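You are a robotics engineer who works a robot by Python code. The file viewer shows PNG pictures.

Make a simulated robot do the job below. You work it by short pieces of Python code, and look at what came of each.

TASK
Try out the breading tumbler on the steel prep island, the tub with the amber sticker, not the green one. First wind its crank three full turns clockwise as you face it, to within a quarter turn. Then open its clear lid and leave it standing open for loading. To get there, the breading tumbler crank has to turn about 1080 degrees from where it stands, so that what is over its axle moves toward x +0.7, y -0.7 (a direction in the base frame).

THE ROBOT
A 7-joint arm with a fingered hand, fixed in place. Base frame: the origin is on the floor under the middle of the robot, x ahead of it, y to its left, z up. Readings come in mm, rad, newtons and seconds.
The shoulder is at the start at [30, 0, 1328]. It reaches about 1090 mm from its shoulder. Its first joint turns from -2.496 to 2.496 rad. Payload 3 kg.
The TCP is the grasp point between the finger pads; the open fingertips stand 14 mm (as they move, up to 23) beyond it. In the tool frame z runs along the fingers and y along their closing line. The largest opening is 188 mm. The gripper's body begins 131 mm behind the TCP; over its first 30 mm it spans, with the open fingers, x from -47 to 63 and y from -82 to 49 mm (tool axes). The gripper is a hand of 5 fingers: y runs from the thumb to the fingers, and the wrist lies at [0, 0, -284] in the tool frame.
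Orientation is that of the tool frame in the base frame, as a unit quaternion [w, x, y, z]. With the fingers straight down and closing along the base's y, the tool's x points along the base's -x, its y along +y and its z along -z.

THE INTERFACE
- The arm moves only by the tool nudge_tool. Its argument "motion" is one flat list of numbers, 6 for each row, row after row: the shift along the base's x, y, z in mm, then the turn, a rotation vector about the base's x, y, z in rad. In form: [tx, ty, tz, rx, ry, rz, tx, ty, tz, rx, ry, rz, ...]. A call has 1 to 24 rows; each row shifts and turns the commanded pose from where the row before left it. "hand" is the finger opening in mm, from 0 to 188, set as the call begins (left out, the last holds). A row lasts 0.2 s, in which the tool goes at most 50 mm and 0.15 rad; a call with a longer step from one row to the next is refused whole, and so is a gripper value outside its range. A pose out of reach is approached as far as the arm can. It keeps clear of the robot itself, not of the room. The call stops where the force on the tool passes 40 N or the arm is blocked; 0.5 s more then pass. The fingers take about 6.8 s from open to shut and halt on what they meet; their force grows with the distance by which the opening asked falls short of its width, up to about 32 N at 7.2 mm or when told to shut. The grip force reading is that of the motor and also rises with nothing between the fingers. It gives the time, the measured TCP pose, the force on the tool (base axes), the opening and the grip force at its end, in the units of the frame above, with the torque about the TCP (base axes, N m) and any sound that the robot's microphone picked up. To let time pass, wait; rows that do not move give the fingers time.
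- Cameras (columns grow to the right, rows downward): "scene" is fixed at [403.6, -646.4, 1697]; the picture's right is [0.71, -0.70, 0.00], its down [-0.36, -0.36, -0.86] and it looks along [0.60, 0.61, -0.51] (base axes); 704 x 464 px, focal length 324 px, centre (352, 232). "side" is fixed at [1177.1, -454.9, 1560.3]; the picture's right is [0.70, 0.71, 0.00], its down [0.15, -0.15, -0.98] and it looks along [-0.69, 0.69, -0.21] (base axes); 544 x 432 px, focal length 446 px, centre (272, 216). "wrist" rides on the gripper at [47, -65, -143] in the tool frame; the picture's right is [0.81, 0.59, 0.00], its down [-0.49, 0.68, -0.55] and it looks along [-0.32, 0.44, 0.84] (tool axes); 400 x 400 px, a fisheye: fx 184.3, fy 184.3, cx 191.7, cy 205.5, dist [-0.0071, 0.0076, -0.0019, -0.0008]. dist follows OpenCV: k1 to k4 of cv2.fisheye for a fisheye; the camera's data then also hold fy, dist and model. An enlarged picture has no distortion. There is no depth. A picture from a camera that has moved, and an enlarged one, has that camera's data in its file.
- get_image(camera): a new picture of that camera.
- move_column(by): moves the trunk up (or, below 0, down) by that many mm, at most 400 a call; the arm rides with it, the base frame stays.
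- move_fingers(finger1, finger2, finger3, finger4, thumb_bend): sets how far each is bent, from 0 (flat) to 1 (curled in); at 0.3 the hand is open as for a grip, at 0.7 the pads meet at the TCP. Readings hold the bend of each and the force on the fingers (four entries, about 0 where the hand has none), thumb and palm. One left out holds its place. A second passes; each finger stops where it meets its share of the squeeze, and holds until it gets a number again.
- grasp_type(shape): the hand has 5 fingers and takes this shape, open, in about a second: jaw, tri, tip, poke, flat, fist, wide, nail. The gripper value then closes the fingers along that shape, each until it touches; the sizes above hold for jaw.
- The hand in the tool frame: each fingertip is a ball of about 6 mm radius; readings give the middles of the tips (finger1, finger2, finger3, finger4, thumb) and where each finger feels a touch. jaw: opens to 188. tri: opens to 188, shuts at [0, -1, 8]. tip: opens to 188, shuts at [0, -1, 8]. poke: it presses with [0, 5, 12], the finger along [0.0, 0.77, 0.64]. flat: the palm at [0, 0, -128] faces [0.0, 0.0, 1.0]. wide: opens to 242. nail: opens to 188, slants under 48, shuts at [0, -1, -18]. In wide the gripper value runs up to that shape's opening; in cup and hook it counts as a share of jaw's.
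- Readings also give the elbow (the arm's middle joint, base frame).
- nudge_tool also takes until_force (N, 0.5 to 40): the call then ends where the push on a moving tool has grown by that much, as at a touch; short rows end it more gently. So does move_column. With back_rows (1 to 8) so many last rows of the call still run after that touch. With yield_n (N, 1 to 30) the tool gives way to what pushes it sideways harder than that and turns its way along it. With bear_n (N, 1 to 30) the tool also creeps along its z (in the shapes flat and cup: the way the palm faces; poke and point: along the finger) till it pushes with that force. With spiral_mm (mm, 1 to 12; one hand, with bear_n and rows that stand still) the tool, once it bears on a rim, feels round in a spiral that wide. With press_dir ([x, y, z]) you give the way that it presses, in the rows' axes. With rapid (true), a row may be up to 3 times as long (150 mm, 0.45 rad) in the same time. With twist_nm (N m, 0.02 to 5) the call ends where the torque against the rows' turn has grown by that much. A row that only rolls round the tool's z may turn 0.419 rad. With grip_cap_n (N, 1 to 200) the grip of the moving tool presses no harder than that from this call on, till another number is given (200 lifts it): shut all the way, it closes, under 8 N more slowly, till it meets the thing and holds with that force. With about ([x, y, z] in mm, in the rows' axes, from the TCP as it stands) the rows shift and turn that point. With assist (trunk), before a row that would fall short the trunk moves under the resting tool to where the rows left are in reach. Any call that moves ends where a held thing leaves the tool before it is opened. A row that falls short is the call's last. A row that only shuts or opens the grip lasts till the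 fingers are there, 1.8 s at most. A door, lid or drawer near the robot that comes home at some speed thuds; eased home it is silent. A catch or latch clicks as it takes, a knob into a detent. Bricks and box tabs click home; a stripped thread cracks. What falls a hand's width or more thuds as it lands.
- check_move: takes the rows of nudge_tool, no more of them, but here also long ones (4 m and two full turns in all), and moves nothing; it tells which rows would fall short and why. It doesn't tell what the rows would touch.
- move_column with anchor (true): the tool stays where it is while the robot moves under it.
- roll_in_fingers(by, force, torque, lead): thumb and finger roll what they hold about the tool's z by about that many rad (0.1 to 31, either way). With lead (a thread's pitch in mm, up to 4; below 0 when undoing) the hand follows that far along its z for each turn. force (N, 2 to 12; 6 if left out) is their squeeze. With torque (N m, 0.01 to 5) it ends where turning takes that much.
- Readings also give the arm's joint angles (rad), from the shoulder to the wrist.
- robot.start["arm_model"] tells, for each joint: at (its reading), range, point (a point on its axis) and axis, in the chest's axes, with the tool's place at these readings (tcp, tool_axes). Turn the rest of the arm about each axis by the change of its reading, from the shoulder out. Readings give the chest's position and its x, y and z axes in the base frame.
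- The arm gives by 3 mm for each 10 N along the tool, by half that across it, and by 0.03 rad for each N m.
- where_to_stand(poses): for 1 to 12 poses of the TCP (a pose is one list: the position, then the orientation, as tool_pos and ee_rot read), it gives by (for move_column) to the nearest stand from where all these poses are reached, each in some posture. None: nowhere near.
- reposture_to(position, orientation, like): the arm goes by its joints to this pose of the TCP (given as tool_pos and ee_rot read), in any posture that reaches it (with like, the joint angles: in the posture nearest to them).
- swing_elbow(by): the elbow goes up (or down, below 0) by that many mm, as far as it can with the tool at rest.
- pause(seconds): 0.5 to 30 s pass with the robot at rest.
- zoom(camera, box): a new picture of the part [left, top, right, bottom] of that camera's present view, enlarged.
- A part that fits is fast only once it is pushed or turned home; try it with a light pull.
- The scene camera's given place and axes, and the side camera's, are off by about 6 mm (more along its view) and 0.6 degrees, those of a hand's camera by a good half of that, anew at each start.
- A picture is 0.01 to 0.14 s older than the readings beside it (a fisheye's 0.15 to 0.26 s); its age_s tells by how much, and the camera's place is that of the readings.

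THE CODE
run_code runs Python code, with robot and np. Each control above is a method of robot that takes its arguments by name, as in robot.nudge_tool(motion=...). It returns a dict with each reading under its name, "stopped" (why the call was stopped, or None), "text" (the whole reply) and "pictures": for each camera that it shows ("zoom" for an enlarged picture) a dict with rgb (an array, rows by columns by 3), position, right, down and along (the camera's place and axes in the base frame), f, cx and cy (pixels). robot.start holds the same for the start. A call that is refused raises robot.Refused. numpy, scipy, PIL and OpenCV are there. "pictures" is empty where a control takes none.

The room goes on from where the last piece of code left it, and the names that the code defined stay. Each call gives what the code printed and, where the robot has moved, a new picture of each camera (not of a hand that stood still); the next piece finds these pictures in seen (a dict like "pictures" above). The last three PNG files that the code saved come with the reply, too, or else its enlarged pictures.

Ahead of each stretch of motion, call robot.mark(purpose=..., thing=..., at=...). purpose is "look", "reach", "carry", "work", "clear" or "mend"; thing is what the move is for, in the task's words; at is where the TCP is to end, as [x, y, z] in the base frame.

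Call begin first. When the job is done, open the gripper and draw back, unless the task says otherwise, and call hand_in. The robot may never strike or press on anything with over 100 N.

Request:
begin()

```text
The code runs in /workdir/runs/start0.
time: 0.0
tool_pos: [467.4, -57.6, 1523.6]
ee_rot: [0.0, 0.0, 1.0, 0.0]
force: [0.6, -0.5, 0.6]
ft_torque: [0.02, 0.0, 0.03]
grip_width: 188.0
finger_force: 0.0
shape: jaw
bend: [0.3, 0.3, 0.3, 0.3, 0.3]
finger forces: [0.1, 0.0, 0.0, 0.0, 0.0, 0.0]
fingertips: [[95.5, -31.3, 8.3], [59.3, 81.1, 7.6], [-58.4, 81.3, 8.7], [-95.5, -30.9, 7.5], [-0.4, -99.9, 7.9]]
joint angles: [0.084, 0.154, 0.024, 0.168, -0.049, 0.67, -1.698]
elbow: [266.9, -34.7, 1818.1]
trunk travel left (down, up): [-436.0, 54.0]
chest position: [0.1, 0.1, 1413.5]
chest axes: [[1.0, -0.0002, 0.0], [0.0002, 1.0, 0.0], [0.0, 0.0, 1.0]]
at 0 s; pictures: scene, wrist, side
```

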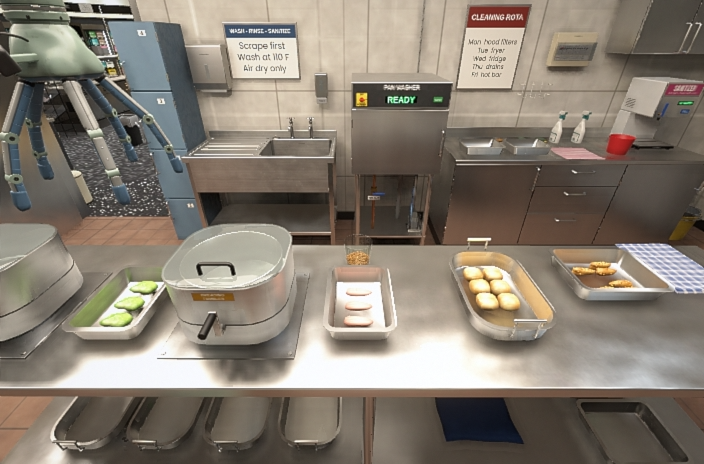

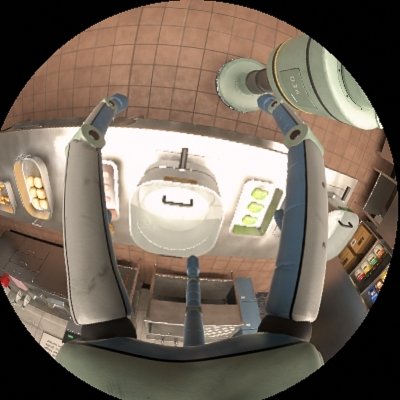

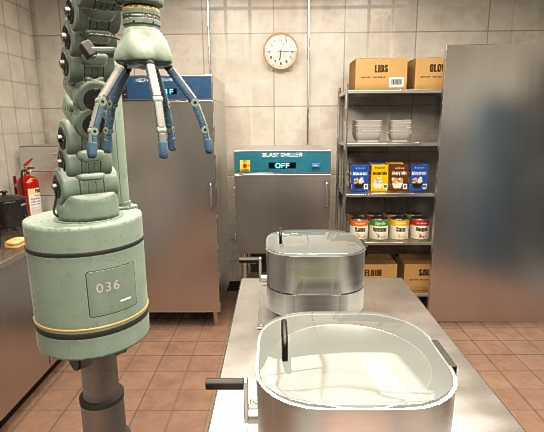

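```python
from PIL import Image
import json
print(robot.start.keys())
print(robot.start['arm_model'])
for k,p in robot.start['pictures'].items():
    print(k,{a:b for a,b in p.items() if a!='rgb'})
Z={}
def zoom(name,cam,box):
    r=robot.zoom(camera=cam,box=box); p=r['pictures']['zoom']; Z[name]=p
    Image.fromarray(p['rgb']).save(name+'.png'); print(name,p['rgb'].shape,{a:b for a,b in p.items() if a!='rgb'}); return p
zoom('s1','scene',[150,210,320,370]);zoom('d1','side',[190,280,480,432]);zoom('w1','wrist',[115,135,240,265]);
```

```text
dict_keys(['stopped', 'text', 'time', 'tool_pos', 'ee_rot', 'force', 'ft_torque', 'grip_width', 'finger_force', 'shape', 'bend', 'finger forces', 'fingertips', 'joint angles', 'elbow', 'trunk travel left (down, up)', 'chest position', 'chest axes', 'pictures', 'arm_model'])
{'at': [0.08412, 0.15411, 0.02461, 0.16755, -0.04869, 0.66968, -1.69803], 'range': [[-2.46091, 2.46091], [-0.41888, 0.64577], [-0.62832, 0.62832], [-0.29671, 0.64577], [-2.86234, 2.86234], [-0.68068, 0.68068], [-3.00197, 3.00197]], 'point': [[30.0, 0.0, -85.0], [57.6, -2.3, 117.6], [111.3, -8.4, 226.1], [265.6, -32.8, 406.0], [320.1, -39.7, 431.7], [466.5, -58.4, 394.1], [466.5, -58.4, 334.1]], 'axis': [[0.0, 0.0, -1.0], [0.252, 2.9894, 0.0], [1.7837, -0.1504, -0.892], [0.4232, 3.9736, 0.1763], [0.8985, -0.1145, 0.4237], [0.3792, 2.9759, 0.0], [-0.0005, 0.0001, -1.0]], 'slides': [False, False, False, False, False, False, False], 'tcp': [466.4, -58.4, 110.2], 'tool_axes': [[-1.0, -0.0006, 0.0005], [-0.0006, 1.0, 0.0001], [-0.0005, 0.0001, -1.0]]}
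scene {'position': array([ 403.6, -646.4, 1697. ]), 'right': array([ 0.7094, -0.7048,  0.    ]), 'down': array([-0.3618, -0.3641, -0.8582]), 'along': array([ 0.6049,  0.6088, -0.5133]), 'f': 323.8, 'cx': 352.0, 'cy': 232.0, 'age_s': 0.11}
wrist {'position': array([ 419.3, -123.6, 1668.3]), 'right': array([-8.097e-01,  5.869e-01, -5.000e-04]), 'down': array([0.4915, 0.6786, 0.5458]), 'along': array([ 0.3206,  0.4416, -0.838 ]), 'f': 184.3, 'cx': 191.7, 'cy': 205.5, 'fy': 184.3, 'dist': array([-0.0071,  0.0076, -0.0019, -0.0008]), 'model': 'fisheye', 'age_s': 0.216}
side {'position': array([1177.1, -454.9, 1560.3]), 'right': array([0.7038, 0.7104, 0.    ]), 'down': array([ 0.1484, -0.147 , -0.9779]), 'along': array([-0.6947,  0.6882, -0.2089]), 'f': 445.7, 'cx': 272.0, 'cy': 216.0, 'age_s': 0.102}
s1 (464, 704, 3) {'position': array([ 403.6, -646.4, 1697. ]), 'right': array([ 0.7094, -0.7048,  0.    ]), 'down': array([-0.3618, -0.3641, -0.8582]), 'along': array([ 0.6049,  0.6088, -0.5133]), 'f': 939.1, 'cx': 691.3, 'cy': 63.8, 'age_s': 0.11}
d1 (432, 544, 3) {'position': array([1177.1, -454.9, 1560.3]), 'right': array([0.7038, 0.7104, 0.    ]), 'down': array([ 0.1484, -0.147 , -0.9779]), 'along': array([-0.6947,  0.6882, -0.2089]), 'f': 836.1, 'cx': 153.8, 'cy': 26.8, 'age_s': 0.102}
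w1 (400, 400, 3) {'position': array([ 419.3, -123.6, 1668.3]), 'right': array([-8.097e-01,  5.869e-01, -5.000e-04]), 'down': array([0.4915, 0.6786, 0.5458]), 'along': array([ 0.3206,  0.4416, -0.838 ]), 'f': 508.0, 'cx': 246.8, 'cy': 218.4, 'age_s': 0.216}
at 0 s; pictures: s1.png, d1.png, w1.png
```

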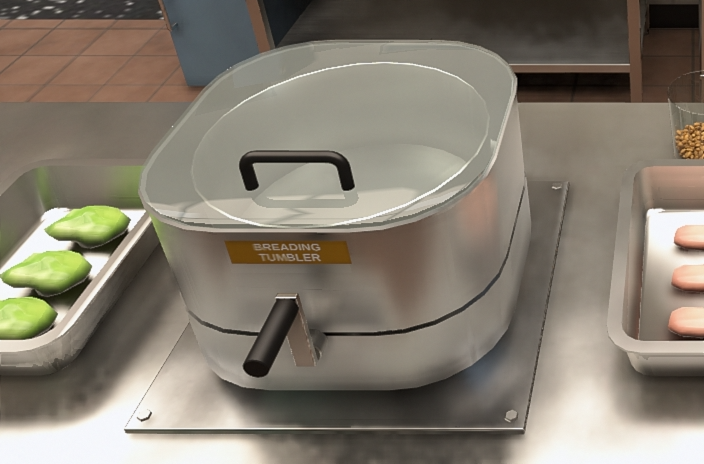

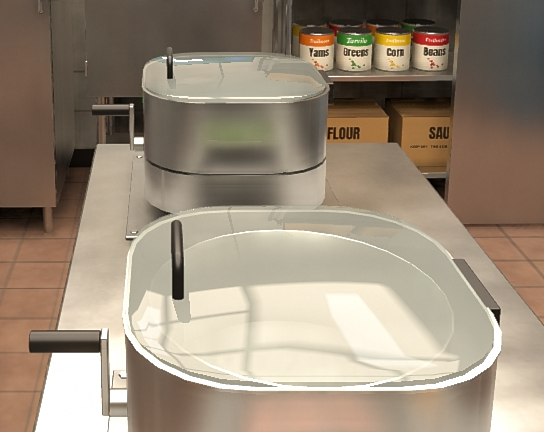

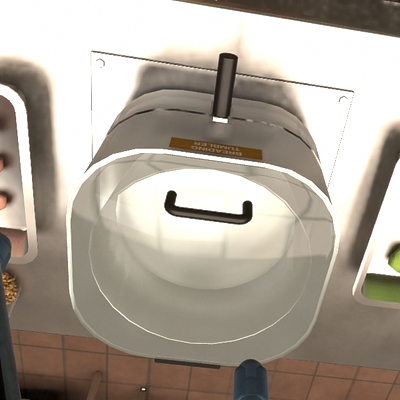

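```python
zoom('s2','scene',[180,295,250,355]);zoom('d2','side',[195,360,285,432]);zoom('w2','wrist',[160,138,210,188]);
```

```text
s2 (464, 704, 3) {'position': array([ 403.6, -646.4, 1697. ]), 'right': array([ 0.7094, -0.7048,  0.    ]), 'down': array([-0.3618, -0.3641, -0.8582]), 'along': array([ 0.6049,  0.6088, -0.5133]), 'f': 2504.2, 'cx': 1411.5, 'cy': -487.2, 'age_s': 0.11}
d2 (432, 544, 3) {'position': array([1177.1, -454.9, 1560.3]), 'right': array([0.7038, 0.7104, 0.    ]), 'down': array([ 0.1484, -0.147 , -0.9779]), 'along': array([-0.6947,  0.6882, -0.2089]), 'f': 2674.2, 'cx': 464.0, 'cy': -864.0, 'age_s': 0.102}
w2 (400, 400, 3) {'position': array([ 419.3, -123.6, 1668.3]), 'right': array([-8.097e-01,  5.869e-01, -5.000e-04]), 'down': array([0.4915, 0.6786, 0.5458]), 'along': array([ 0.3206,  0.4416, -0.838 ]), 'f': 1365.9, 'cx': 252.9, 'cy': 529.8, 'age_s': 0.216}
at 0 s; pictures: s2.png, d2.png, w2.png
```

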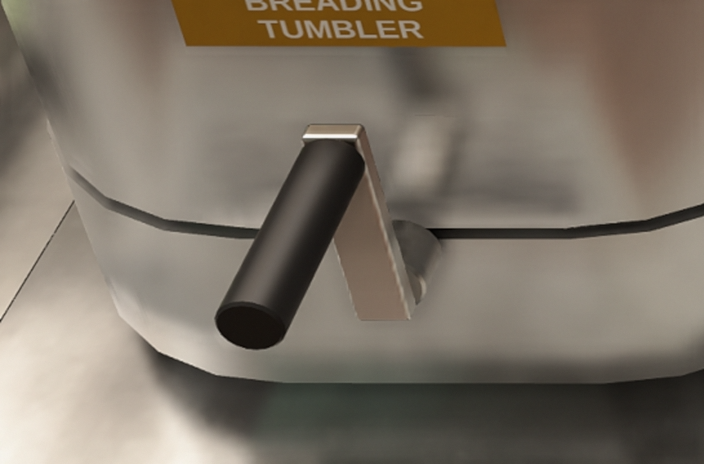

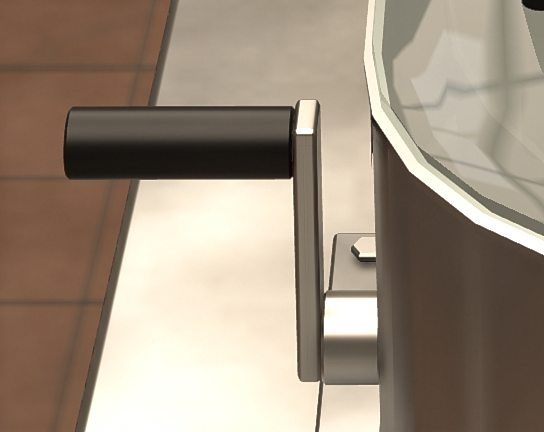

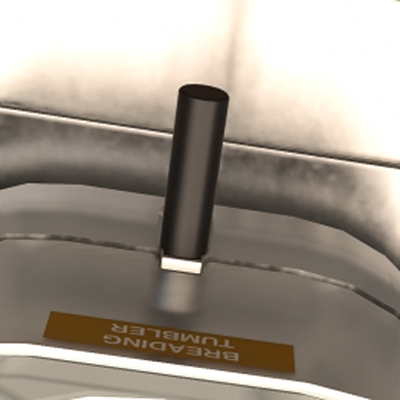

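```python
zoom('s3','scene',[180,245,250,305]);zoom('d3','side',[245,305,335,377]);zoom('w3','wrist',[152,176,202,226]);
```

```text
s3 (464, 704, 3) {'position': array([ 403.6, -646.4, 1697. ]), 'right': array([ 0.7094, -0.7048,  0.    ]), 'down': array([-0.3618, -0.3641, -0.8582]), 'along': array([ 0.6049,  0.6088, -0.5133]), 'f': 2504.2, 'cx': 1411.5, 'cy': -100.5, 'age_s': 0.11}
d3 (432, 544, 3) {'position': array([1177.1, -454.9, 1560.3]), 'right': array([0.7038, 0.7104, 0.    ]), 'down': array([ 0.1484, -0.147 , -0.9779]), 'along': array([-0.6947,  0.6882, -0.2089]), 'f': 2674.2, 'cx': 164.0, 'cy': -534.0, 'age_s': 0.102}
w3 (400, 400, 3) {'position': array([ 419.3, -123.6, 1668.3]), 'right': array([-8.097e-01,  5.869e-01, -5.000e-04]), 'down': array([0.4915, 0.6786, 0.5458]), 'along': array([ 0.3206,  0.4416, -0.838 ]), 'f': 1441.8, 'cx': 318.2, 'cy': 236.5, 'age_s': 0.216}
at 0 s; pictures: s3.png, d3.png, w3.png
```

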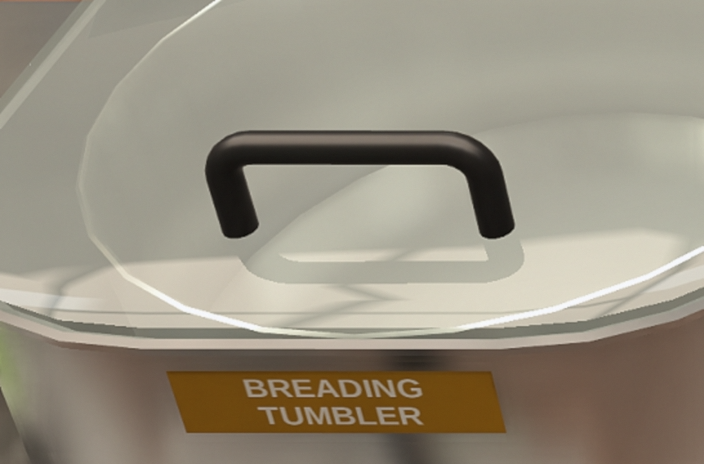

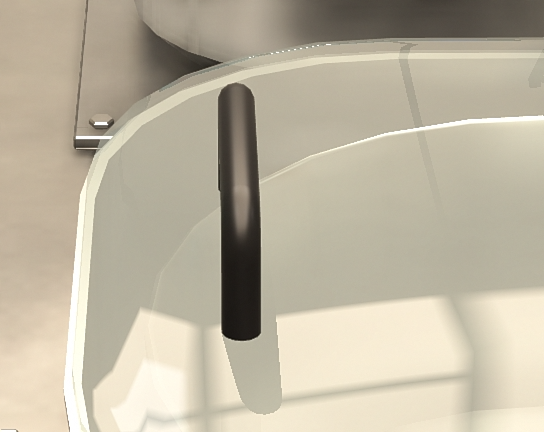

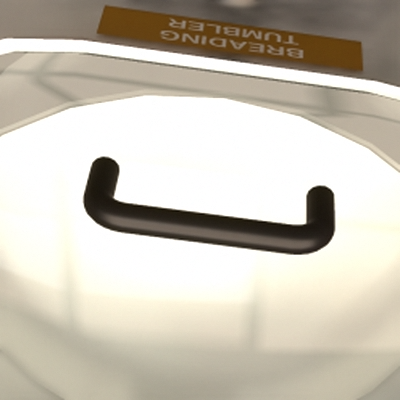

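```python
zoom('s4','scene',[195,205,305,275]);zoom('d4','side',[390,320,480,392]);zoom('w4','wrist',[145,225,205,285]);
```

```text
s4 (464, 704, 3) {'position': array([ 403.6, -646.4, 1697. ]), 'right': array([ 0.7094, -0.7048,  0.    ]), 'down': array([-0.3618, -0.3641, -0.8582]), 'along': array([ 0.6049,  0.6088, -0.5133]), 'f': 2072.5, 'cx': 1004.8, 'cy': 180.8, 'age_s': 0.11}
d4 (432, 544, 3) {'position': array([1177.1, -454.9, 1560.3]), 'right': array([0.7038, 0.7104, 0.    ]), 'down': array([ 0.1484, -0.147 , -0.9779]), 'along': array([-0.6947,  0.6882, -0.2089]), 'f': 2674.2, 'cx': -706.0, 'cy': -624.0, 'age_s': 0.102}
w4 (400, 400, 3) {'position': array([ 419.3, -123.6, 1668.3]), 'right': array([-8.097e-01,  5.869e-01, -5.000e-04]), 'down': array([0.4915, 0.6786, 0.5458]), 'along': array([ 0.3206,  0.4416, -0.838 ]), 'f': 1095.2, 'cx': 309.6, 'cy': -116.9, 'age_s': 0.216}
at 0 s; pictures: s4.png, d4.png, w4.png
```

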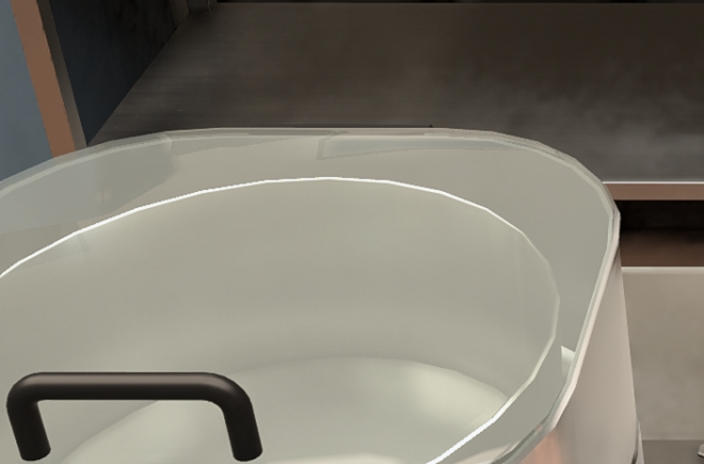

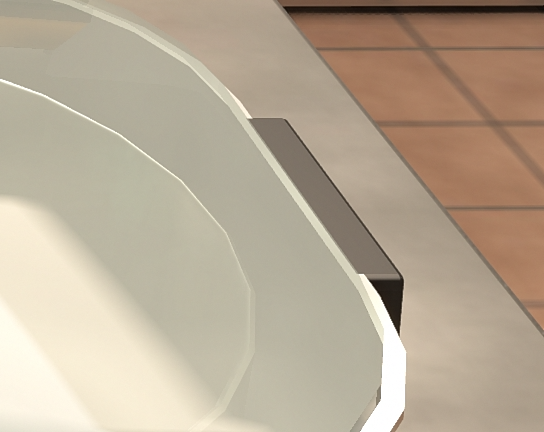

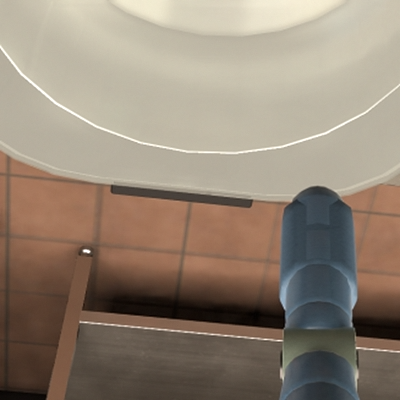

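```python
def ray(name,px):
    p=Z[name]; d=p['along']+p['right']*(px[0]-p['cx'])/p['f']+p['down']*(px[1]-p['cy'])/p['f']
    return np.array(p['position']),d/np.linalg.norm(d)
def tri(obs):
    A=np.zeros((3,3));b=np.zeros(3);rs=[ray(*o) for o in obs]
    for o,d in rs:
        M=np.eye(3)-np.outer(d,d);A+=M;b+=M@o
    x=np.linalg.solve(A,b)
    return x,[round(float(np.linalg.norm(np.cross(x-o,d))),1) for o,d in rs]
U=np.array([.7071,-.7071,0]);N=np.array([.7071,.7071,0]);K=np.array([0,0,1.])
def T(x): return np.round([x@U,x@N,x[2]],1)
pts={
'knob end':[('s2',(251,326)),('d2',(67,143)),('w2',(204,93))],
'arm top fl':[('s2',(303,135)),('d2',(298,101)),('w2',(201,263))],
'arm top fr':[('s2',(357,135)),('d2',(296,133)),('w2',(163,257))],
'arm top br':[('s2',(363,125)),('d2',(317,133)),('w2',(161,268))],
'arm bot fr':[('s2',(410,320)),('d2',(300,381))],
'foot L':[('s3',(240,228)),('w3',(320,195))],
'foot R':[('s3',(497,228)),('d3',(241,333)),('w3',(106,166))],
'bar mid':[('s3',(349,147)),('d3',(238,150)),('w3',(208,228))],
'hinge R back':[('d4',(403,277)),('w4',(111,194))],
'hinge L back':[('d4',(286,119)),('w4',(252,208))],
'sticker TL':[('s3',(166,372)),('w3',(362,71))],
'sticker TR':[('s3',(494,372)),('w3',(97,35))],
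'sticker BL':[('s3',(187,432)),('w3',(360,41))],
'sticker BR':[('s3',(506,432)),('w3',(106,6))],
'plate FL':[('s1',(125,429)),('w1',(354,91))],
'plate FR':[('s1',(524,429)),('w1',(90,51))],
}
P={}
for k,o in pts.items():
    x,e=tri(o);P[k]=x;print(k,np.round(x,1),T(x),e)
```

```text
knob end [ 532.9    1.1 1063.8] [ 376.1  377.6 1063.8] [5.1, 2.9, 3.3]
arm top fl [ 578.7   60.2 1073.1] [ 366.6  451.8 1073.1] [5.4, 2.8, 3.5]
arm top fr [ 591.6   47.9 1072.7] [ 384.5  452.2 1072.7] [5.1, 2.8, 3.4]
arm top br [ 595.8   52.3 1072.1] [ 384.4  458.3 1072.1] [5.0, 2.7, 3.9]
arm bot fr [589.3  53.2 978.6] [379.1 454.4 978.6] [2.6, 2.6]
foot L [ 602.7  132.7 1150.2] [ 332.3  520.  1150.2] [1.9, 1.9]
foot R [ 671.8   76.5 1139.5] [ 421.   529.2 1139.5] [5.2, 2.7, 3.6]
bar mid [ 639.7  108.8 1175.7] [ 375.4  529.3 1175.7] [4.2, 2.0, 3.0]
hinge R back [ 895.8  290.5 1131.2] [ 428.   838.8 1131.2] [0.8, 0.8]
hinge L back [ 824.8  363.9 1129. ] [ 325.9  840.5 1129. ] [0.6, 0.6]
sticker TL [ 560.8  105.2 1127.8] [ 322.2  470.9 1127.8] [2.2, 2.2]
sticker TR [ 639.4   28.1 1127.4] [ 432.3  472.  1127.4] [2.2, 2.2]
sticker BL [ 560.6  104.1 1101.3] [ 322.8  470.  1101.3] [1.9, 1.9]
sticker BR [ 638.2   27.3 1101.6] [ 432.   470.6 1101.6] [2.2, 2.2]
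plate FL [438.7 184.6 908. ] [179.7 440.8 908. ] [1.2, 1.2]
plate FR [719.8 -96.3 912. ] [577.1 440.9 912. ] [2.9, 2.9]
at 0 s; pictures: none, as the robot has not moved
```

```python
zoom('s5','scene',[0,110,190,235]);zoom('d5','side',[80,80,220,190]);
r=robot.get_image(camera='wrist');Image.fromarray(r['pictures']['wrist']['rgb']).resize((1000,1000),Image.LANCZOS).save('wfull.png');print(r['text'])
```

```text
s5 (464, 704, 3) {'position': array([ 403.6, -646.4, 1697. ]), 'right': array([ 0.7094, -0.7048,  0.    ]), 'down': array([-0.3618, -0.3641, -0.8582]), 'along': array([ 0.6049,  0.6088, -0.5133]), 'f': 1199.8, 'cx': 1304.3, 'cy': 452.5, 'age_s': 0.11}
d5 (432, 544, 3) {'position': array([1177.1, -454.9, 1560.3]), 'right': array([0.7038, 0.7104, 0.    ]), 'down': array([ 0.1484, -0.147 , -0.9779]), 'along': array([-0.6947,  0.6882, -0.2089]), 'f': 1731.8, 'cx': 746.1, 'cy': 530.7, 'age_s': 0.102}
taken
at 0 s; pictures: s5.png, d5.png, wfull.png
```

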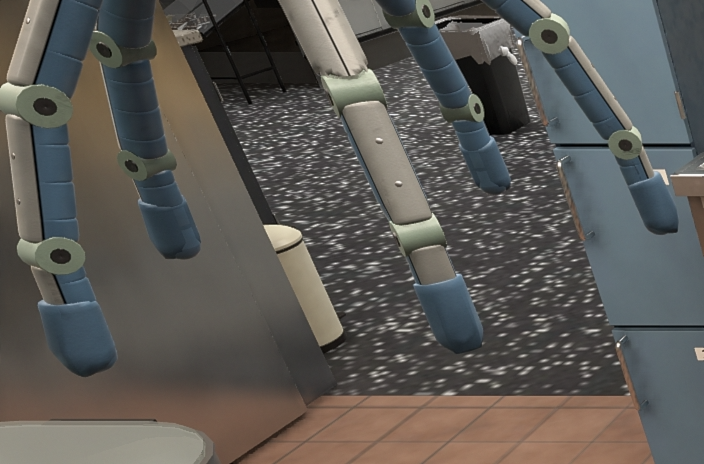

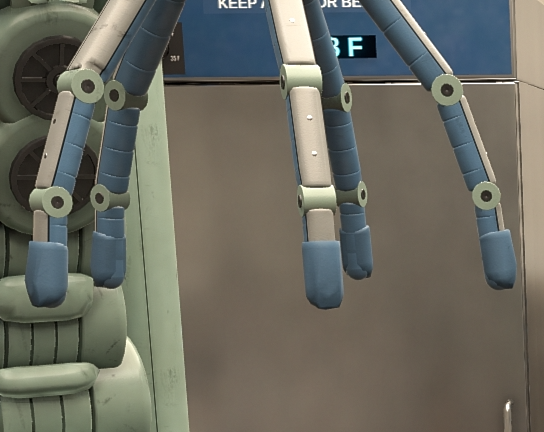

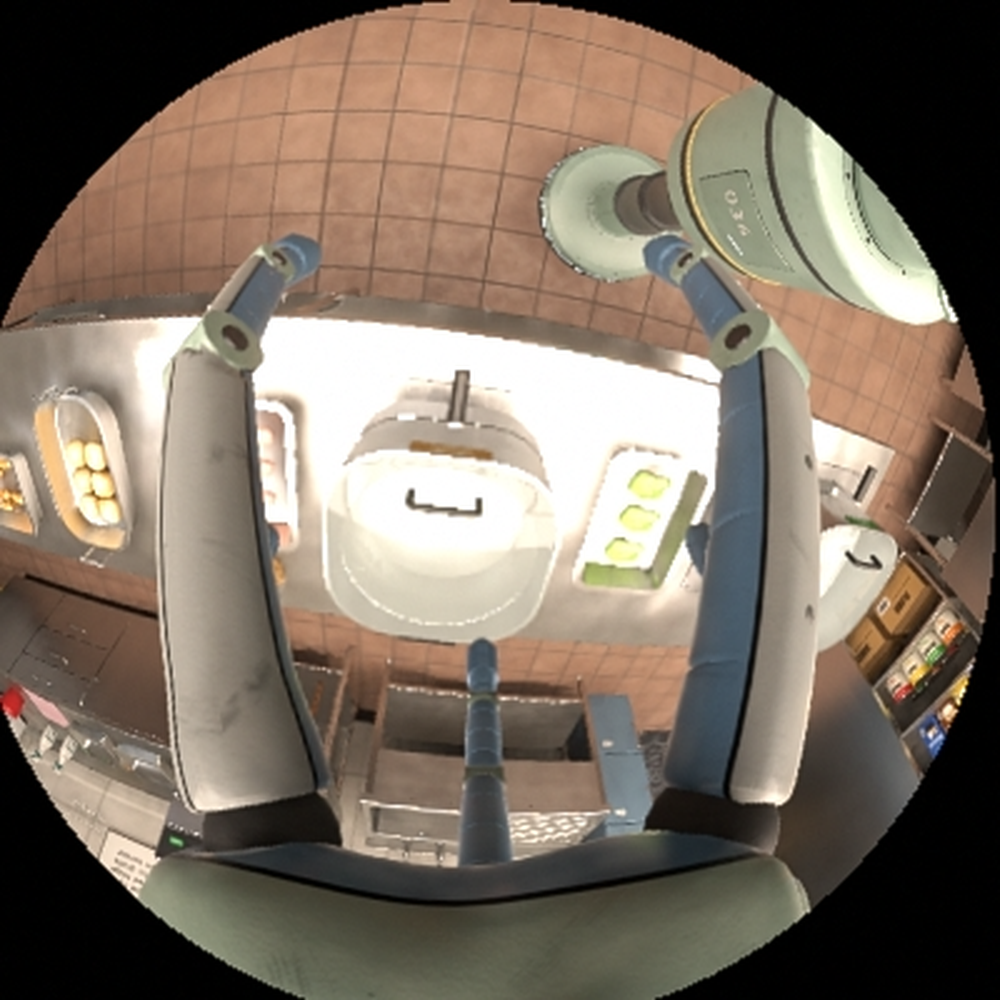

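```python
from scipy.spatial.transform import Rotation as Rot
from scipy.optimize import least_squares
def q2R(q): return Rot.from_quat([q[1],q[2],q[3],q[0]]).as_matrix()
def R2q(R):
    q=Rot.from_matrix(R).as_quat(); return [float(q[3]),float(q[0]),float(q[1]),float(q[2])]
def proj(p,x):
    d=np.array(x)-p['position']; z=d@p['along']; return np.array([p['cx']+p['f']*(d@p['right'])/z,p['cy']+p['f']*(d@p['down'])/z])
st=robot.start
tips=np.array(st['tool_pos'])+np.array(st['fingertips'])@q2R(st['ee_rot']).T
for t in tips: print(t,proj(Z['s5'],t),proj(Z['d5'],t),proj(Z['w4'],t))
import cv2
for n in ['s5','d5']:
    im=Z[n]['rgb'].copy()
    for t in tips:
        q=proj(Z[n],t); rr=6*Z[n]['f']/((t-Z[n]['position'])@Z[n]['along'])
        cv2.circle(im,(int(q[0]),int(q[1])),int(rr),(255,0,0),1)
    Image.fromarray(im).save(n+'o.png')
```

```text
[ 371.9  -88.9 1515.3] [ 98.93852047 349.25631325] [ 98.89488038 257.86731786] [ 811.55570111 -827.37519638]
[ 408.1   23.5 1516. ] [186.74333636 237.53478686] [346.5105431  250.65669819] [862.87754304 -52.04472164]
[ 525.8   23.7 1514.9] [500.19436285 177.40682273] [487.00778916 262.36579957] [311.01393519 212.88424994]
[ 562.9  -88.5 1516.1] [668.62948656 213.11954808] [313.23871996 274.51979829] [-244.11465012  -51.28887229]
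[ 467.8 -157.5 1515.7] [469.03065794 325.00460984] [ 40.54707536 272.51583183] [-194.18804745 -819.899485  ]
at 0 s; pictures: s5o.png, d5o.png
```

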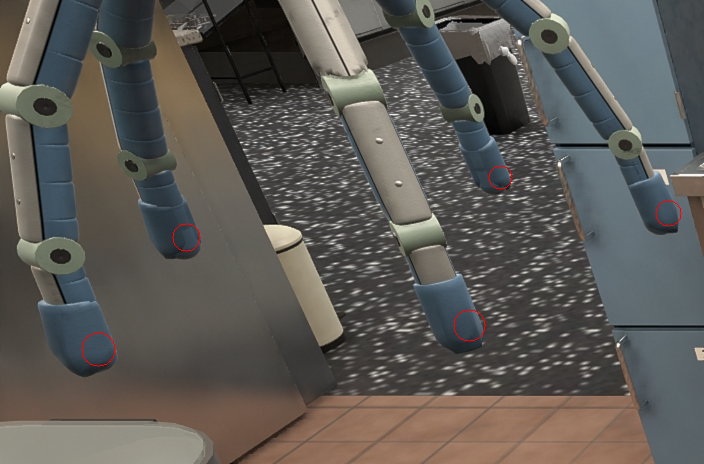

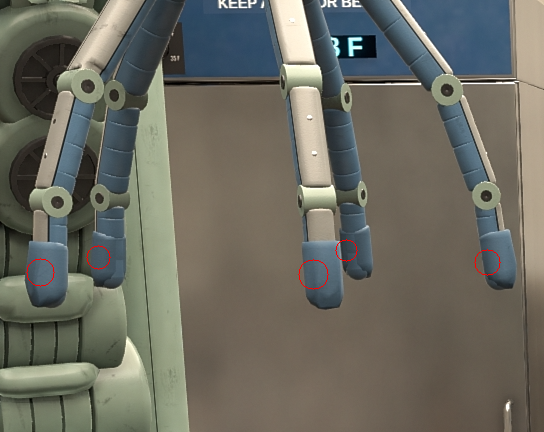

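```python
camid={'s':0,'d':1,'w':2}
def corr(p,c):
    R=Rot.from_rotvec(c[3:6]).as_matrix(); q=dict(p); q['position']=p['position']+c[:3]
    for k in('right','down','along'): q[k]=R@p[k]
    return q
names=['u0','n0','yaw','nk','zk','na','ta','wa','zt','zb','hw','nh','zl','zh','gw','ng','zg','sw','sz1','sz0','pw','np','zp','lean','zax','rax']
x0=dict(u0=376,n0=472,yaw=0,nk=-95,zk=1063,na=-20,ta=6,wa=9,zt=1073,zb=978,hw=45,nh=55,zl=1140,zh=1176,gw=50,ng=368,zg=1131,sw=55,sz1=1127,sz0=1101,pw=198,np=-30,zp=910,lean=0,zax=987,rax=14)
def model(v):
    Rz=Rot.from_rotvec([0,0,v['yaw']]).as_matrix();u=Rz@U;n=Rz@N;o=U*v['u0']+N*v['n0']
    W=lambda a,b,c:o+u*a+n*b+K*c
    l=v['lean']
    return W,{
'knob end':W(l,v['nk'],v['zk']),'arm top fl':W(l-v['wa'],v['na'],v['zt']),'arm top fr':W(l+v['wa'],v['na'],v['zt']),'arm top br':W(l+v['wa'],v['na']+v['ta'],v['zt']),
'arm bot fr':W(v['wa'],v['na'],v['zb']),'arm bot fl':W(-v['wa'],v['na'],v['zb']),'foot L':W(-v['hw'],v['nh'],v['zl']),'foot R':W(v['hw'],v['nh'],v['zl']),'bar mid':W(0,v['nh'],v['zh']),
'hinge R back':W(v['gw'],v['ng'],v['zg']),'hinge L back':W(-v['gw'],v['ng'],v['zg']),
'sticker TL':W(-v['sw'],0,v['sz1']),'sticker TR':W(v['sw'],0,v['sz1']),'sticker BL':W(-v['sw'],0,v['sz0']),'sticker BR':W(v['sw'],0,v['sz0']),
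'plate FL':W(-v['pw'],v['np'],v['zp']),'plate FR':W(v['pw'],v['np'],v['zp'])}
pts['arm bot fl']=[('s2',(359,320))]
pts['plate FL']=[('s1',(125,429)),('w1',(354,91)),('d2',(334,234))]
for i,(a,b) in enumerate([((86,355),(108,275)),((179,243),(358,267)),((493,181),(500,276)),((661,219),(324,294)),((460,333),(48,292))]): pts['t%d'%i]=[('s5',a),('d5',b)]
def res(x,show=False):
    v=dict(zip(names,x[18:]));W,M=model(v);r=[]
    for i in range(5):M['t%d'%i]=tips[i]
    for k,obs in pts.items():
        for n,px in obs:
            c=x[6*camid[n[0]]:][:6];p=corr(Z[n],c)
            e=(proj(p,M[k])-px)/p['f']*((M[k]-p['position'])@p['along'])
            s=1.5 if k[0]=='t' else (2 if k=='bar mid' else (1.2 if n[1]=='1' else .7))
            if show: print(k,n,np.round(e,1))
            r+=list(e/s)
    for i,s in enumerate([1,1,.55]):
        r+=list(x[6*i:6*i+3]/(4*s))+list(x[6*i+3:6*i+6]/(.007*s))
    r+=[v['zax']-987,v['rax']-14]
    return np.array(r)
sol=least_squares(res,np.r_[np.zeros(18),[x0[k] for k in names]],x_scale='jac')
res(sol.x,True)
cov=np.linalg.inv(sol.jac.T@sol.jac);sd=np.sqrt(np.diag(cov))
np.set_printoptions(suppress=True,precision=4,linewidth=150)
CC=sol.x[:18].reshape(3,6);print(CC)
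V=dict(zip(names,sol.x[18:]))
for k,s in zip(names,sd[18:]):print(k,round(V[k],3),round(s,3))
W,M=model(V)
```

```text
knob end s2 [-0.3  0.3]
knob end d2 [ 0.7 -0.3]
knob end w2 [-0.1 -0.4]
arm top fl s2 [0.2 0.5]
arm top fl d2 [0.5 0. ]
arm top fl w2 [ 0.  -0.2]
arm top fr s2 [-0.2  0.5]
arm top fr d2 [-0.1 -0.1]
arm top fr w2 [-0.5 -0.1]
arm top br s2 [-0.1 -0.4]
arm top br d2 [-0.8 -0.1]
arm top br w2 [-0.3  0.5]
arm bot fr s2 [-0.  -0.2]
arm bot fr d2 [-0.   0.3]
foot L s3 [-0.   0.2]
foot L w3 [0.1 0.1]
foot R s3 [0.  0.2]
foot R d3 [-0.2 -0. ]
foot R w3 [0.1 0.5]
bar mid s3 [-1.  -0.5]
bar mid d3 [-0.   0.6]
bar mid w3 [ 0.3 -0.1]
hinge R back d4 [0.4 0.2]
hinge R back w4 [ 0.3 -0.2]
hinge L back d4 [-0.3 -0.4]
hinge L back w4 [-0.4  0. ]
sticker TL s3 [ 0.4 -0.3]
sticker TL w3 [ 0.1 -0.3]
sticker TR s3 [-0.5 -0.3]
sticker TR w3 [ 0.1 -0.6]
sticker BL s3 [0.1 0. ]
sticker BL w3 [0.2 0.3]
sticker BR s3 [0.5 0. ]
sticker BR w3 [-0.2 -0.1]
plate FL s1 [-1.2 -0. ]
plate FL w1 [-0.1  0.8]
plate FL d2 [-0.3  0.2]
plate FR s1 [ 0.5 -0.1]
plate FR w1 [1.3 0.4]
arm bot fl s2 [ 0.3 -0.2]
t0 s5 [0.9 0.2]
t0 d5 [ 0.6 -0.1]
t1 s5 [-0.4 -0.1]
t1 d5 [-0.6 -0.1]
t2 s5 [-0.2  0.5]
t2 d5 [-1.1  1.4]
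t3 s5 [-0.1 -0.4]
t3 d5 [-0.2 -0.6]
t4 s5 [-0.1 -0.7]
t4 d5 [ 1.1 -0.5]
[[ 2.4514 -1.1913  1.6981  0.0001 -0.0004 -0.0013]
 [-3.4729  2.4382  3.1336  0.0021  0.0049  0.0055]
 [ 0.6016  0.4145 -1.1978  0.0034  0.0012 -0.002 ]]
u0 377.547 1.575
n0 474.675 1.677
yaw 0.002 0.003
nk -99.979 0.864
zk 1073.126 2.08
na -26.607 0.685
ta 5.946 0.519
wa 8.938 0.242
zt 1082.35 2.028
zb 992.986 2.487
hw 45.158 0.379
nh 49.74 0.708
zl 1148.071 1.927
zh 1184.102 2.251
gw 49.776 0.466
ng 355.508 1.816
zg 1140.224 2.405
sw 55.124 0.338
sz1 1126.278 2.103
sz0 1098.801 2.221
pw 199.939 1.059
np -28.487 1.044
zp 904.827 3.131
lean 0.164 0.362
zax 987.0 1.0
rax 14.0 1.0
at 0 s; pictures: none, as the robot has not moved
```

```python
def cray(name,px):
    p=corr(Z[name],CC[camid[name[0]]]); d=p['along']+p['right']*(px[0]-p['cx'])/p['f']+p['down']*(px[1]-p['cy'])/p['f']
    return p['position'],d/np.linalg.norm(d)
def onplane(name,px,nv,c):
    o,d=cray(name,px);return o+d*(c-o@nv)/(d@nv)
for px in [(350,291),(350,384),(180,106),(180,179),(378,338)]: print(px,T(onplane('d2',px,U,V['u0'])))
Z['s0']=robot.start['pictures']['scene'];Z['d0']=robot.start['pictures']['side']
print('edge',T(onplane('s0',(200,390),K,900)),T(onplane('d2',(91,430),K,900)),T(onplane('d2',(178,0),K,900)),T(onplane('s0',(400,245),K,900)))
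for px in [(358,274),(248,119),(403,277),(286,119)]: print('hinge',px,T(onplane('d4',px,K,1141)),T(onplane('d4',px,K,1147)))
for px in [(80,195),(64,395),(93,195),(80,395)]: print('front',px,T(onplane('d3',px,K,1141)),T(onplane('d3',px,K,1147)))
def B(u,n,z): return U*u+N*n+K*z
def ori(pitch,top=126,yaw=0):
    # tool z pitched down from N; tool direction at azimuth 'top' (deg, tool xy) is uppermost
    th=np.radians(pitch);Rz=Rot.from_rotvec([0,0,np.radians(yaw)]).as_matrix();n=Rz@N/np.linalg.norm(N)
    z=n*np.cos(th)-K*np.sin(th);up=n*np.sin(th)+K*np.cos(th);s=np.cross(z,up)
    return np.c_[up,s,z]@Rot.from_rotvec([0,0,-np.radians(top)]).as_matrix()
for top in (126,-90,90):
  for pitch in (20,30,35,40,50):
    poses=[list(B(377.5+71*np.sin(a),395,1006+71*np.cos(a)))+R2q(ori(pitch,top)) for a in np.arange(8)*np.pi/4]+[list(B(377.5,330,1100))+R2q(ori(pitch,top))]
    r=robot.where_to_stand(poses=[[float(x) for x in p] for p in poses]);print(top,pitch,r['text'])
```

```text
(350, 291) [ 377.5  464.1 1019.7]
(350, 384) [377.5 463.7 985.6]
(180, 106) [ 377.5  410.4 1085.8]
(180, 179) [ 377.5  409.8 1059.9]
(378, 338) [ 377.5  473.  1002.6]
edge [342.  349.5 900. ] [289.4 363.3 900. ] [-13.2 360.4 900. ] [ 959.2 1052.   900. ]
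hinge (358, 274) [ 425.9  816.8 1141. ] [ 436.2  812.4 1147. ]
hinge (248, 119) [ 329.5  816.9 1141. ] [ 341.2  812.6 1147. ]
hinge (403, 277) [ 427.5  829.4 1141. ] [ 437.7  824.9 1147. ]
hinge (286, 119) [ 329.4  829.5 1141. ] [ 341.1  824.9 1147. ]
front (80, 195) [ 321.9  472.5 1141. ] [ 333.6  473.1 1147. ]
front (64, 395) [ 445.2  472.9 1141. ] [ 455.2  473.5 1147. ]
front (93, 195) [ 321.8  476.9 1141. ] [ 333.6  477.4 1147. ]
front (80, 395) [ 445.1  477.6 1141. ] [ 455.1  478.  1147. ]
126 20 by: -100.0
126 30 by: 0.0
126 35 by: 0.0
126 40 by: 0.0
126 50 by: 0.0
-90 20 by: -100.0
-90 30 by: 0.0
-90 35 by: 0.0
-90 40 by: 0.0
-90 50 by: 0.0
90 20 by: -100.0
90 30 by: 0.0
90 35 by: 0.0
90 40 by: 0.0
90 50 by: 0.0
at 0 s; pictures: scene, wrist, side
```

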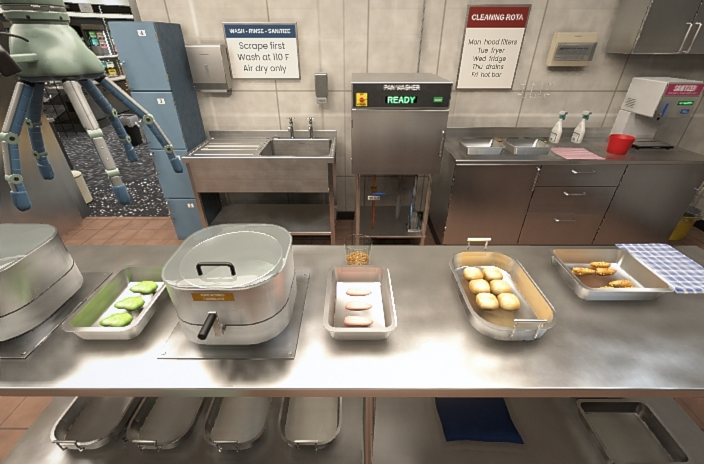

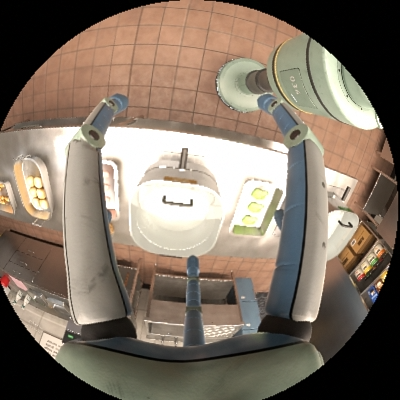

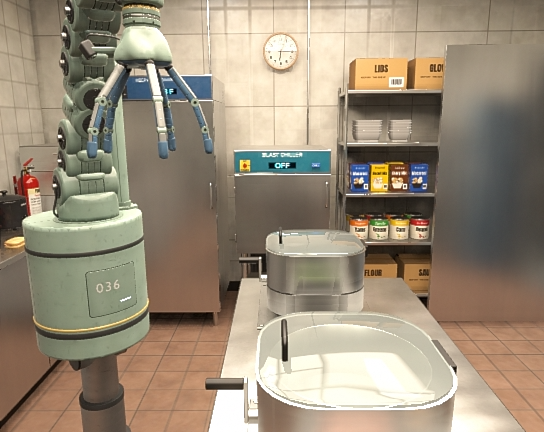

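```python
U=U/np.linalg.norm(U);N=N/np.linalg.norm(N)
cur_p=np.array(st['tool_pos']);cur_R=q2R(st['ee_rot'])
def rows_of(poses,p0=None,R0=None):
    p=cur_p if p0 is None else p0;R=cur_R if R0 is None else R0;out=[]
    for q,S in poses:
        out+=list(q-p)+list(Rot.from_matrix(S@R.T).as_rotvec());p,R=q,S
    return [float(x) for x in out]
for top in (126,):
  for pitch in (20,25,30,35):
    R=ori(pitch,top)
    poses=[(B(377.5,330,1110),R)]+[(B(377.5+71*np.sin(a),395,1006+71*np.cos(a)),R) for a in np.arange(13)*np.pi/6]
    r=robot.check_move(motion=rows_of(poses));print(top,pitch,r['text'])
print(r.keys())
HN,HZ=820.,1143.
def lidpt(a,dn,dz,u=377.5):
    a=np.radians(a);return B(u,HN+dn*np.cos(a)+dz*np.sin(a),HZ-dn*np.sin(a)+dz*np.cos(a))
for al in (0,20,40,50,60,70,80,90,100,110):
    s=''
    for pitch in (-15,0,15,30,45,60,75,90):
        r=robot.where_to_stand(poses=[[float(x) for x in list(lidpt(al,524.4-HN,1184-HZ))+R2q(ori(pitch))]]);s+='%d:%s  '%(pitch,r.get('by'))
    print(al,T(lidpt(al,524.4-HN,1184-HZ)),s)
```

```text
126 20 would fall short: row 1, 2, 3, 4, 5, 6, 7, 8, 9, 10, 11, 12, 13, 14 (row 1: joint 3, 7 at its end (1 is at the shoulder); short by 78.0 mm and 0.244 rad; another posture of the arm reaches the last pose; with assist the robot looks for a place from which the rows are in reach)
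fingertips at the last pose, as now bent (base frame): [[490.0, 39.0, 998.0], [491.0, 92.0, 1103.0], [575.0, 41.0, 1168.0], [625.0, -43.0, 1103.0], [573.0, -44.0, 998.0]]
126 25 would fall short: row 1, 2, 3, 4, 5, 6, 7, 8, 9, 10, 11, 12, 13, 14 (row 1: joint 3, 7 at its end (1 is at the shoulder); short by 64.0 mm and 0.175 rad; another posture of the arm reaches the last pose; with assist the robot looks for a place from which the rows are in reach)
fingertips at the last pose, as now bent (base frame): [[485.0, 34.0, 1000.0], [492.0, 93.0, 1101.0], [580.0, 47.0, 1164.0], [627.0, -41.0, 1101.0], [568.0, -49.0, 1000.0]]
126 30 would fall short: row 1, 2, 3, 4, 5, 6, 7, 8, 9, 10, 11, 12, 13, 14 (row 1: joint 3, 7 at its end (1 is at the shoulder); short by 49.0 mm and 0.122 rad; another posture of the arm reaches the last pose; with assist the robot looks for a place from which the rows are in reach)
fingertips at the last pose, as now bent (base frame): [[480.0, 29.0, 1002.0], [494.0, 95.0, 1099.0], [586.0, 52.0, 1159.0], [628.0, -40.0, 1099.0], [563.0, -54.0, 1002.0]]
126 35 would fall short: row 1, 2, 3, 4, 5, 6, 7, 8, 9, 10, 11, 12, 13, 14 (row 1: joint 3, 7 at its end (1 is at the shoulder); short by 33.0 mm and 0.07 rad; another posture of the arm reaches the last pose; with assist the robot looks for a place from which the rows are in reach)
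fingertips at the last pose, as now bent (base frame): [[476.0, 25.0, 1006.0], [495.0, 96.0, 1097.0], [591.0, 57.0, 1154.0], [630.0, -38.0, 1097.0], [559.0, -58.0, 1006.0]]
dict_keys(['stopped', 'text', 'would fall short', 'fingertips at the last pose, as now bent (base frame)', 'pictures'])
0 [ 377.5  524.4 1184. ] -15:0.0  0:0.0  15:0.0  30:0.0  45:0.0  60:0.0  75:0.0  90:0.0  
20 [ 377.5  556.2 1282.6] -15:0.0  0:0.0  15:0.0  30:0.0  45:0.0  60:0.0  75:0.0  90:None  
40 [ 377.5  619.9 1364.4] -15:0.0  0:0.0  15:0.0  30:0.0  45:0.0  60:0.0  75:None  90:None  
50 [ 377.5  661.4 1395.8] -15:0.0  0:0.0  15:0.0  30:0.0  45:0.0  60:0.0  75:None  90:None  
60 [ 377.5  707.7 1419.5] -15:0.0  0:0.0  15:0.0  30:0.0  45:0.0  60:None  75:None  90:None  
70 [ 377.5  757.4 1434.8] -15:0.0  0:0.0  15:0.0  30:0.0  45:None  60:None  75:None  90:None  
80 [ 377.5  809.  1441.2] -15:0.0  0:0.0  15:0.0  30:0.0  45:None  60:None  75:None  90:None  
90 [ 377.5  861.  1438.6] -15:0.0  0:0.0  15:0.0  30:None  45:None  60:None  75:None  90:None  
100 [ 377.5  911.7 1427. ] -15:None  0:None  15:None  30:None  45:None  60:None  75:None  90:None  
110 [ 377.5  959.6 1406.8] -15:None  0:None  15:None  30:None  45:None  60:None  75:None  90:None
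at 0 s; pictures: scene, wrist, side
```

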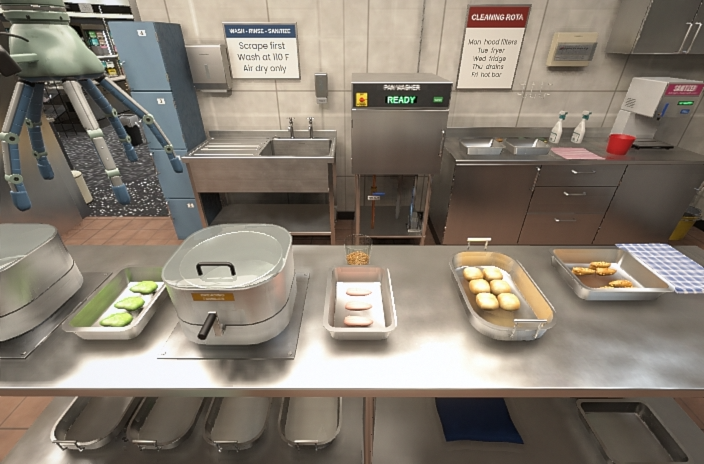

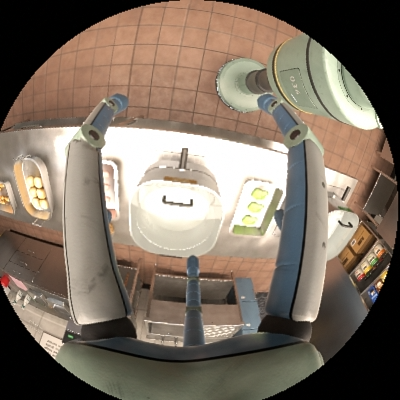

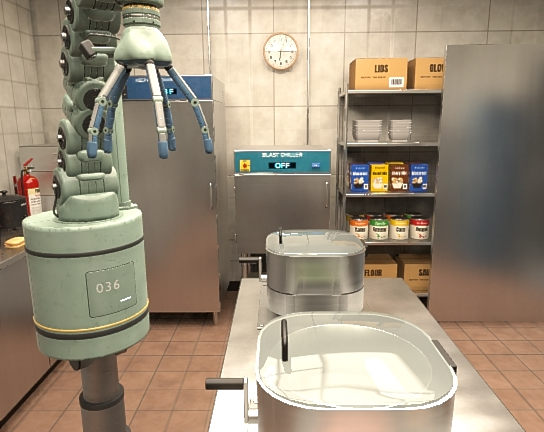

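```python
am=robot.start['arm_model'];RNG=np.array(am['range']);q0=np.array(am['at'])
def rx(a):c,s=np.cos(a),np.sin(a);return np.array([[1,0,0],[0,c,-s],[0,s,c]])
def ry(a):c,s=np.cos(a),np.sin(a);return np.array([[c,0,s],[0,1,0],[-s,0,c]])
def rz(a):c,s=np.cos(a),np.sin(a);return np.array([[c,-s,0],[s,c,0],[0,0,1]])
RT=np.eye(3)
def fk(q,col=0,allp=False):
    p=np.array([30,0,1328.5+col]);R=rz(-q[0]);ps=[p]
    seq=[ry(q[1])]*3+[rx(q[2])]*2+[ry(q[3])]*4+[rz(q[4])]+[ry(q[5])]*3+[rz(q[6])]
    for i,S in enumerate(seq):
        p=p+R[:,2]*(86 if i==0 else 60);ps.append(p);R=R@S
    p=p+R[:,2]*224;ps.append(p)
    return (np.array(ps),R@RT) if allp else (p,R@RT)
ps,R=fk(q0,0,True);print(ps-[0,0,1413.5]);print(R)
RT=R.T@np.array(am['tool_axes']).T;print(RT)
```

```text
[[ 30.       0.     -85.    ]
 [ 30.       0.       1.    ]
 [ 39.1775  -0.7738  60.2889]
 [ 57.3149  -2.3032 117.4614]
 [ 83.9823  -4.5517 171.1624]
 [110.5177  -8.2709 224.847 ]
 [136.9048 -13.4583 278.4829]
 [171.8463 -19.3255 326.9047]
 [214.3635 -25.7082 368.7562]
 [263.2657 -32.4277 402.8652]
 [317.1833 -39.2956 428.2764]
 [371.1008 -46.1636 453.6877]
 [429.0202 -53.5436 439.8717]
 [465.9226 -58.2478 392.7964]
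 [465.8677 -58.2441 332.7964]
 [465.6627 -58.2305 108.7965]]
[[ 0.0005 -1.     -0.0009]
 [-1.     -0.0005  0.0001]
 [-0.0001  0.0009 -1.    ]]
[[ 0.0001 -1.     -0.    ]
 [ 1.      0.0001 -0.0004]
 [ 0.0004 -0.      1.    ]]
at 0 s; pictures: none, as the robot has not moved
```

```python
RT=np.array([[0,-1.,0],[1,0,0],[0,0,1]])
WQ=np.array([1,3,2,4,1,3,1.])
def ik(p,R,q,col=0,w=.02):
    qs=np.clip(q,RNG[:,0]+1e-4,RNG[:,1]-1e-4)
    def f(x):
        a,S=fk(x,col);return np.r_[(a-p)/100,Rot.from_matrix(S@R.T).as_rotvec()*3,w*WQ*(x-qs)]
    s=least_squares(f,qs,bounds=(RNG[:,0],RNG[:,1]),max_nfev=40);e=f(s.x)
    return s.x,np.linalg.norm(e[:3])*100,np.linalg.norm(e[3:6])/3
def interp(p0,R0,p1,R1,n):
    rv=Rot.from_matrix(R1@R0.T).as_rotvec()
    return [(p0+(p1-p0)*t,Rot.from_rotvec(rv*t).as_matrix()@R0) for t in np.arange(1,n+1)/n]
import time;t0=time.time()
for col in (0,-150,-300,-400):
  for top in (126,198,270,54):
    R=ori(30,top);q=q0.copy();E=0
    for p,S in interp(cur_p+K*col,cur_R,B(377.5,330,1110),R,8):
        q,e,er=ik(p,S,q,col);E=max(E,e)
    qs=[];E2=0
    for a in np.arange(9)*np.pi/4:
        q,e,er=ik(B(377.5+71*np.sin(a),392,1008+71*np.cos(a)),R,q,col);qs.append(q);E2=max(E2,e)
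    qs=np.array(qs);print(col,top,round(E,1),round(E2,1),np.round(qs.min(0),2),np.round(qs.max(0),2))
print(time.time()-t0)
```

```text
0 126 24.3 58.2 [-0.53  0.38  0.51  0.18  0.54  0.23 -3.  ] [-0.04  0.65  0.63  0.39  1.36  0.5  -3.  ]
0 198 0.1 0.0 [ 0.27  0.44  0.18  0.3  -1.72 -0.38 -2.25] [ 0.44  0.61  0.28  0.5  -1.45 -0.3  -1.62]
0 270 8.4 15.9 [ 0.96  0.42 -0.63  0.27 -1.47 -0.47 -3.  ] [ 1.5   0.65 -0.26  0.48 -0.59 -0.22 -2.82]
0 54 0.0 0.0 [-0.09  0.43  0.37  0.26  0.96  0.27 -2.73] [ 0.21  0.64  0.63  0.47  1.58  0.43 -2.14]
-150 126 0.0 30.5 [-0.14  0.26  0.63  0.29  0.26  0.09 -3.  ] [ 0.41  0.43  0.63  0.57  0.74  0.36 -3.  ]
-150 198 25.8 0.1 [ 0.36  0.28  0.24  0.42 -1.91 -0.31 -2.29] [ 0.51  0.43  0.36  0.59 -1.59 -0.21 -1.51]
-150 270 2.2 6.7 [ 0.13  0.27  0.31  0.41 -2.38 -0.3  -3.  ] [ 0.45  0.43  0.63  0.58 -1.91 -0.09 -2.69]
-150 54 0.0 0.0 [-0.01  0.26  0.43  0.35  0.41  0.1  -2.73] [ 0.46  0.42  0.63  0.58  1.05  0.31 -1.8 ]
-300 126 0.0 0.0 [ 0.14  0.12  0.46  0.4   0.08  0.06 -3.  ] [ 0.56  0.25  0.63  0.64  0.43  0.25 -2.37]
-300 198 17.5 33.2 [ 0.18  0.08  0.15  0.49 -1.98 -0.28 -3.  ] [ 0.56  0.27  0.63  0.63 -0.52  0.15 -1.14]
-300 270 31.6 0.0 [ 0.41  0.12  0.26  0.45 -2.24 -0.28 -2.97] [ 0.56  0.27  0.47  0.63 -2.07 -0.11 -2.25]
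-300 54 0.0 0.0 [ 0.24  0.13  0.43  0.42  0.39  0.06 -1.83] [ 0.56  0.26  0.61  0.64  0.51  0.25 -1.36]
-400 126 0.0 0.0 [ 0.18  0.04  0.44  0.39  0.09  0.11 -2.51] [ 0.5   0.16  0.59  0.61  0.23  0.29 -2.15]
-400 198 7.4 23.2 [ 0.    0.02  0.63  0.39 -0.67  0.08 -3.  ] [ 0.49  0.12  0.63  0.62 -0.39  0.27 -3.  ]
-400 270 66.5 45.4 [ 0.44  0.03  0.2   0.43 -2.31 -0.33 -3.  ] [ 0.52  0.19  0.59  0.64 -1.68  0.02 -1.93]
-400 54 0.0 0.0 [ 0.28  0.04  0.36  0.41  0.38  0.12 -1.46] [ 0.51  0.18  0.51  0.61  0.46  0.29 -1.06]
5.6832616329193115
at 0 s; pictures: none, as the robot has not moved
```

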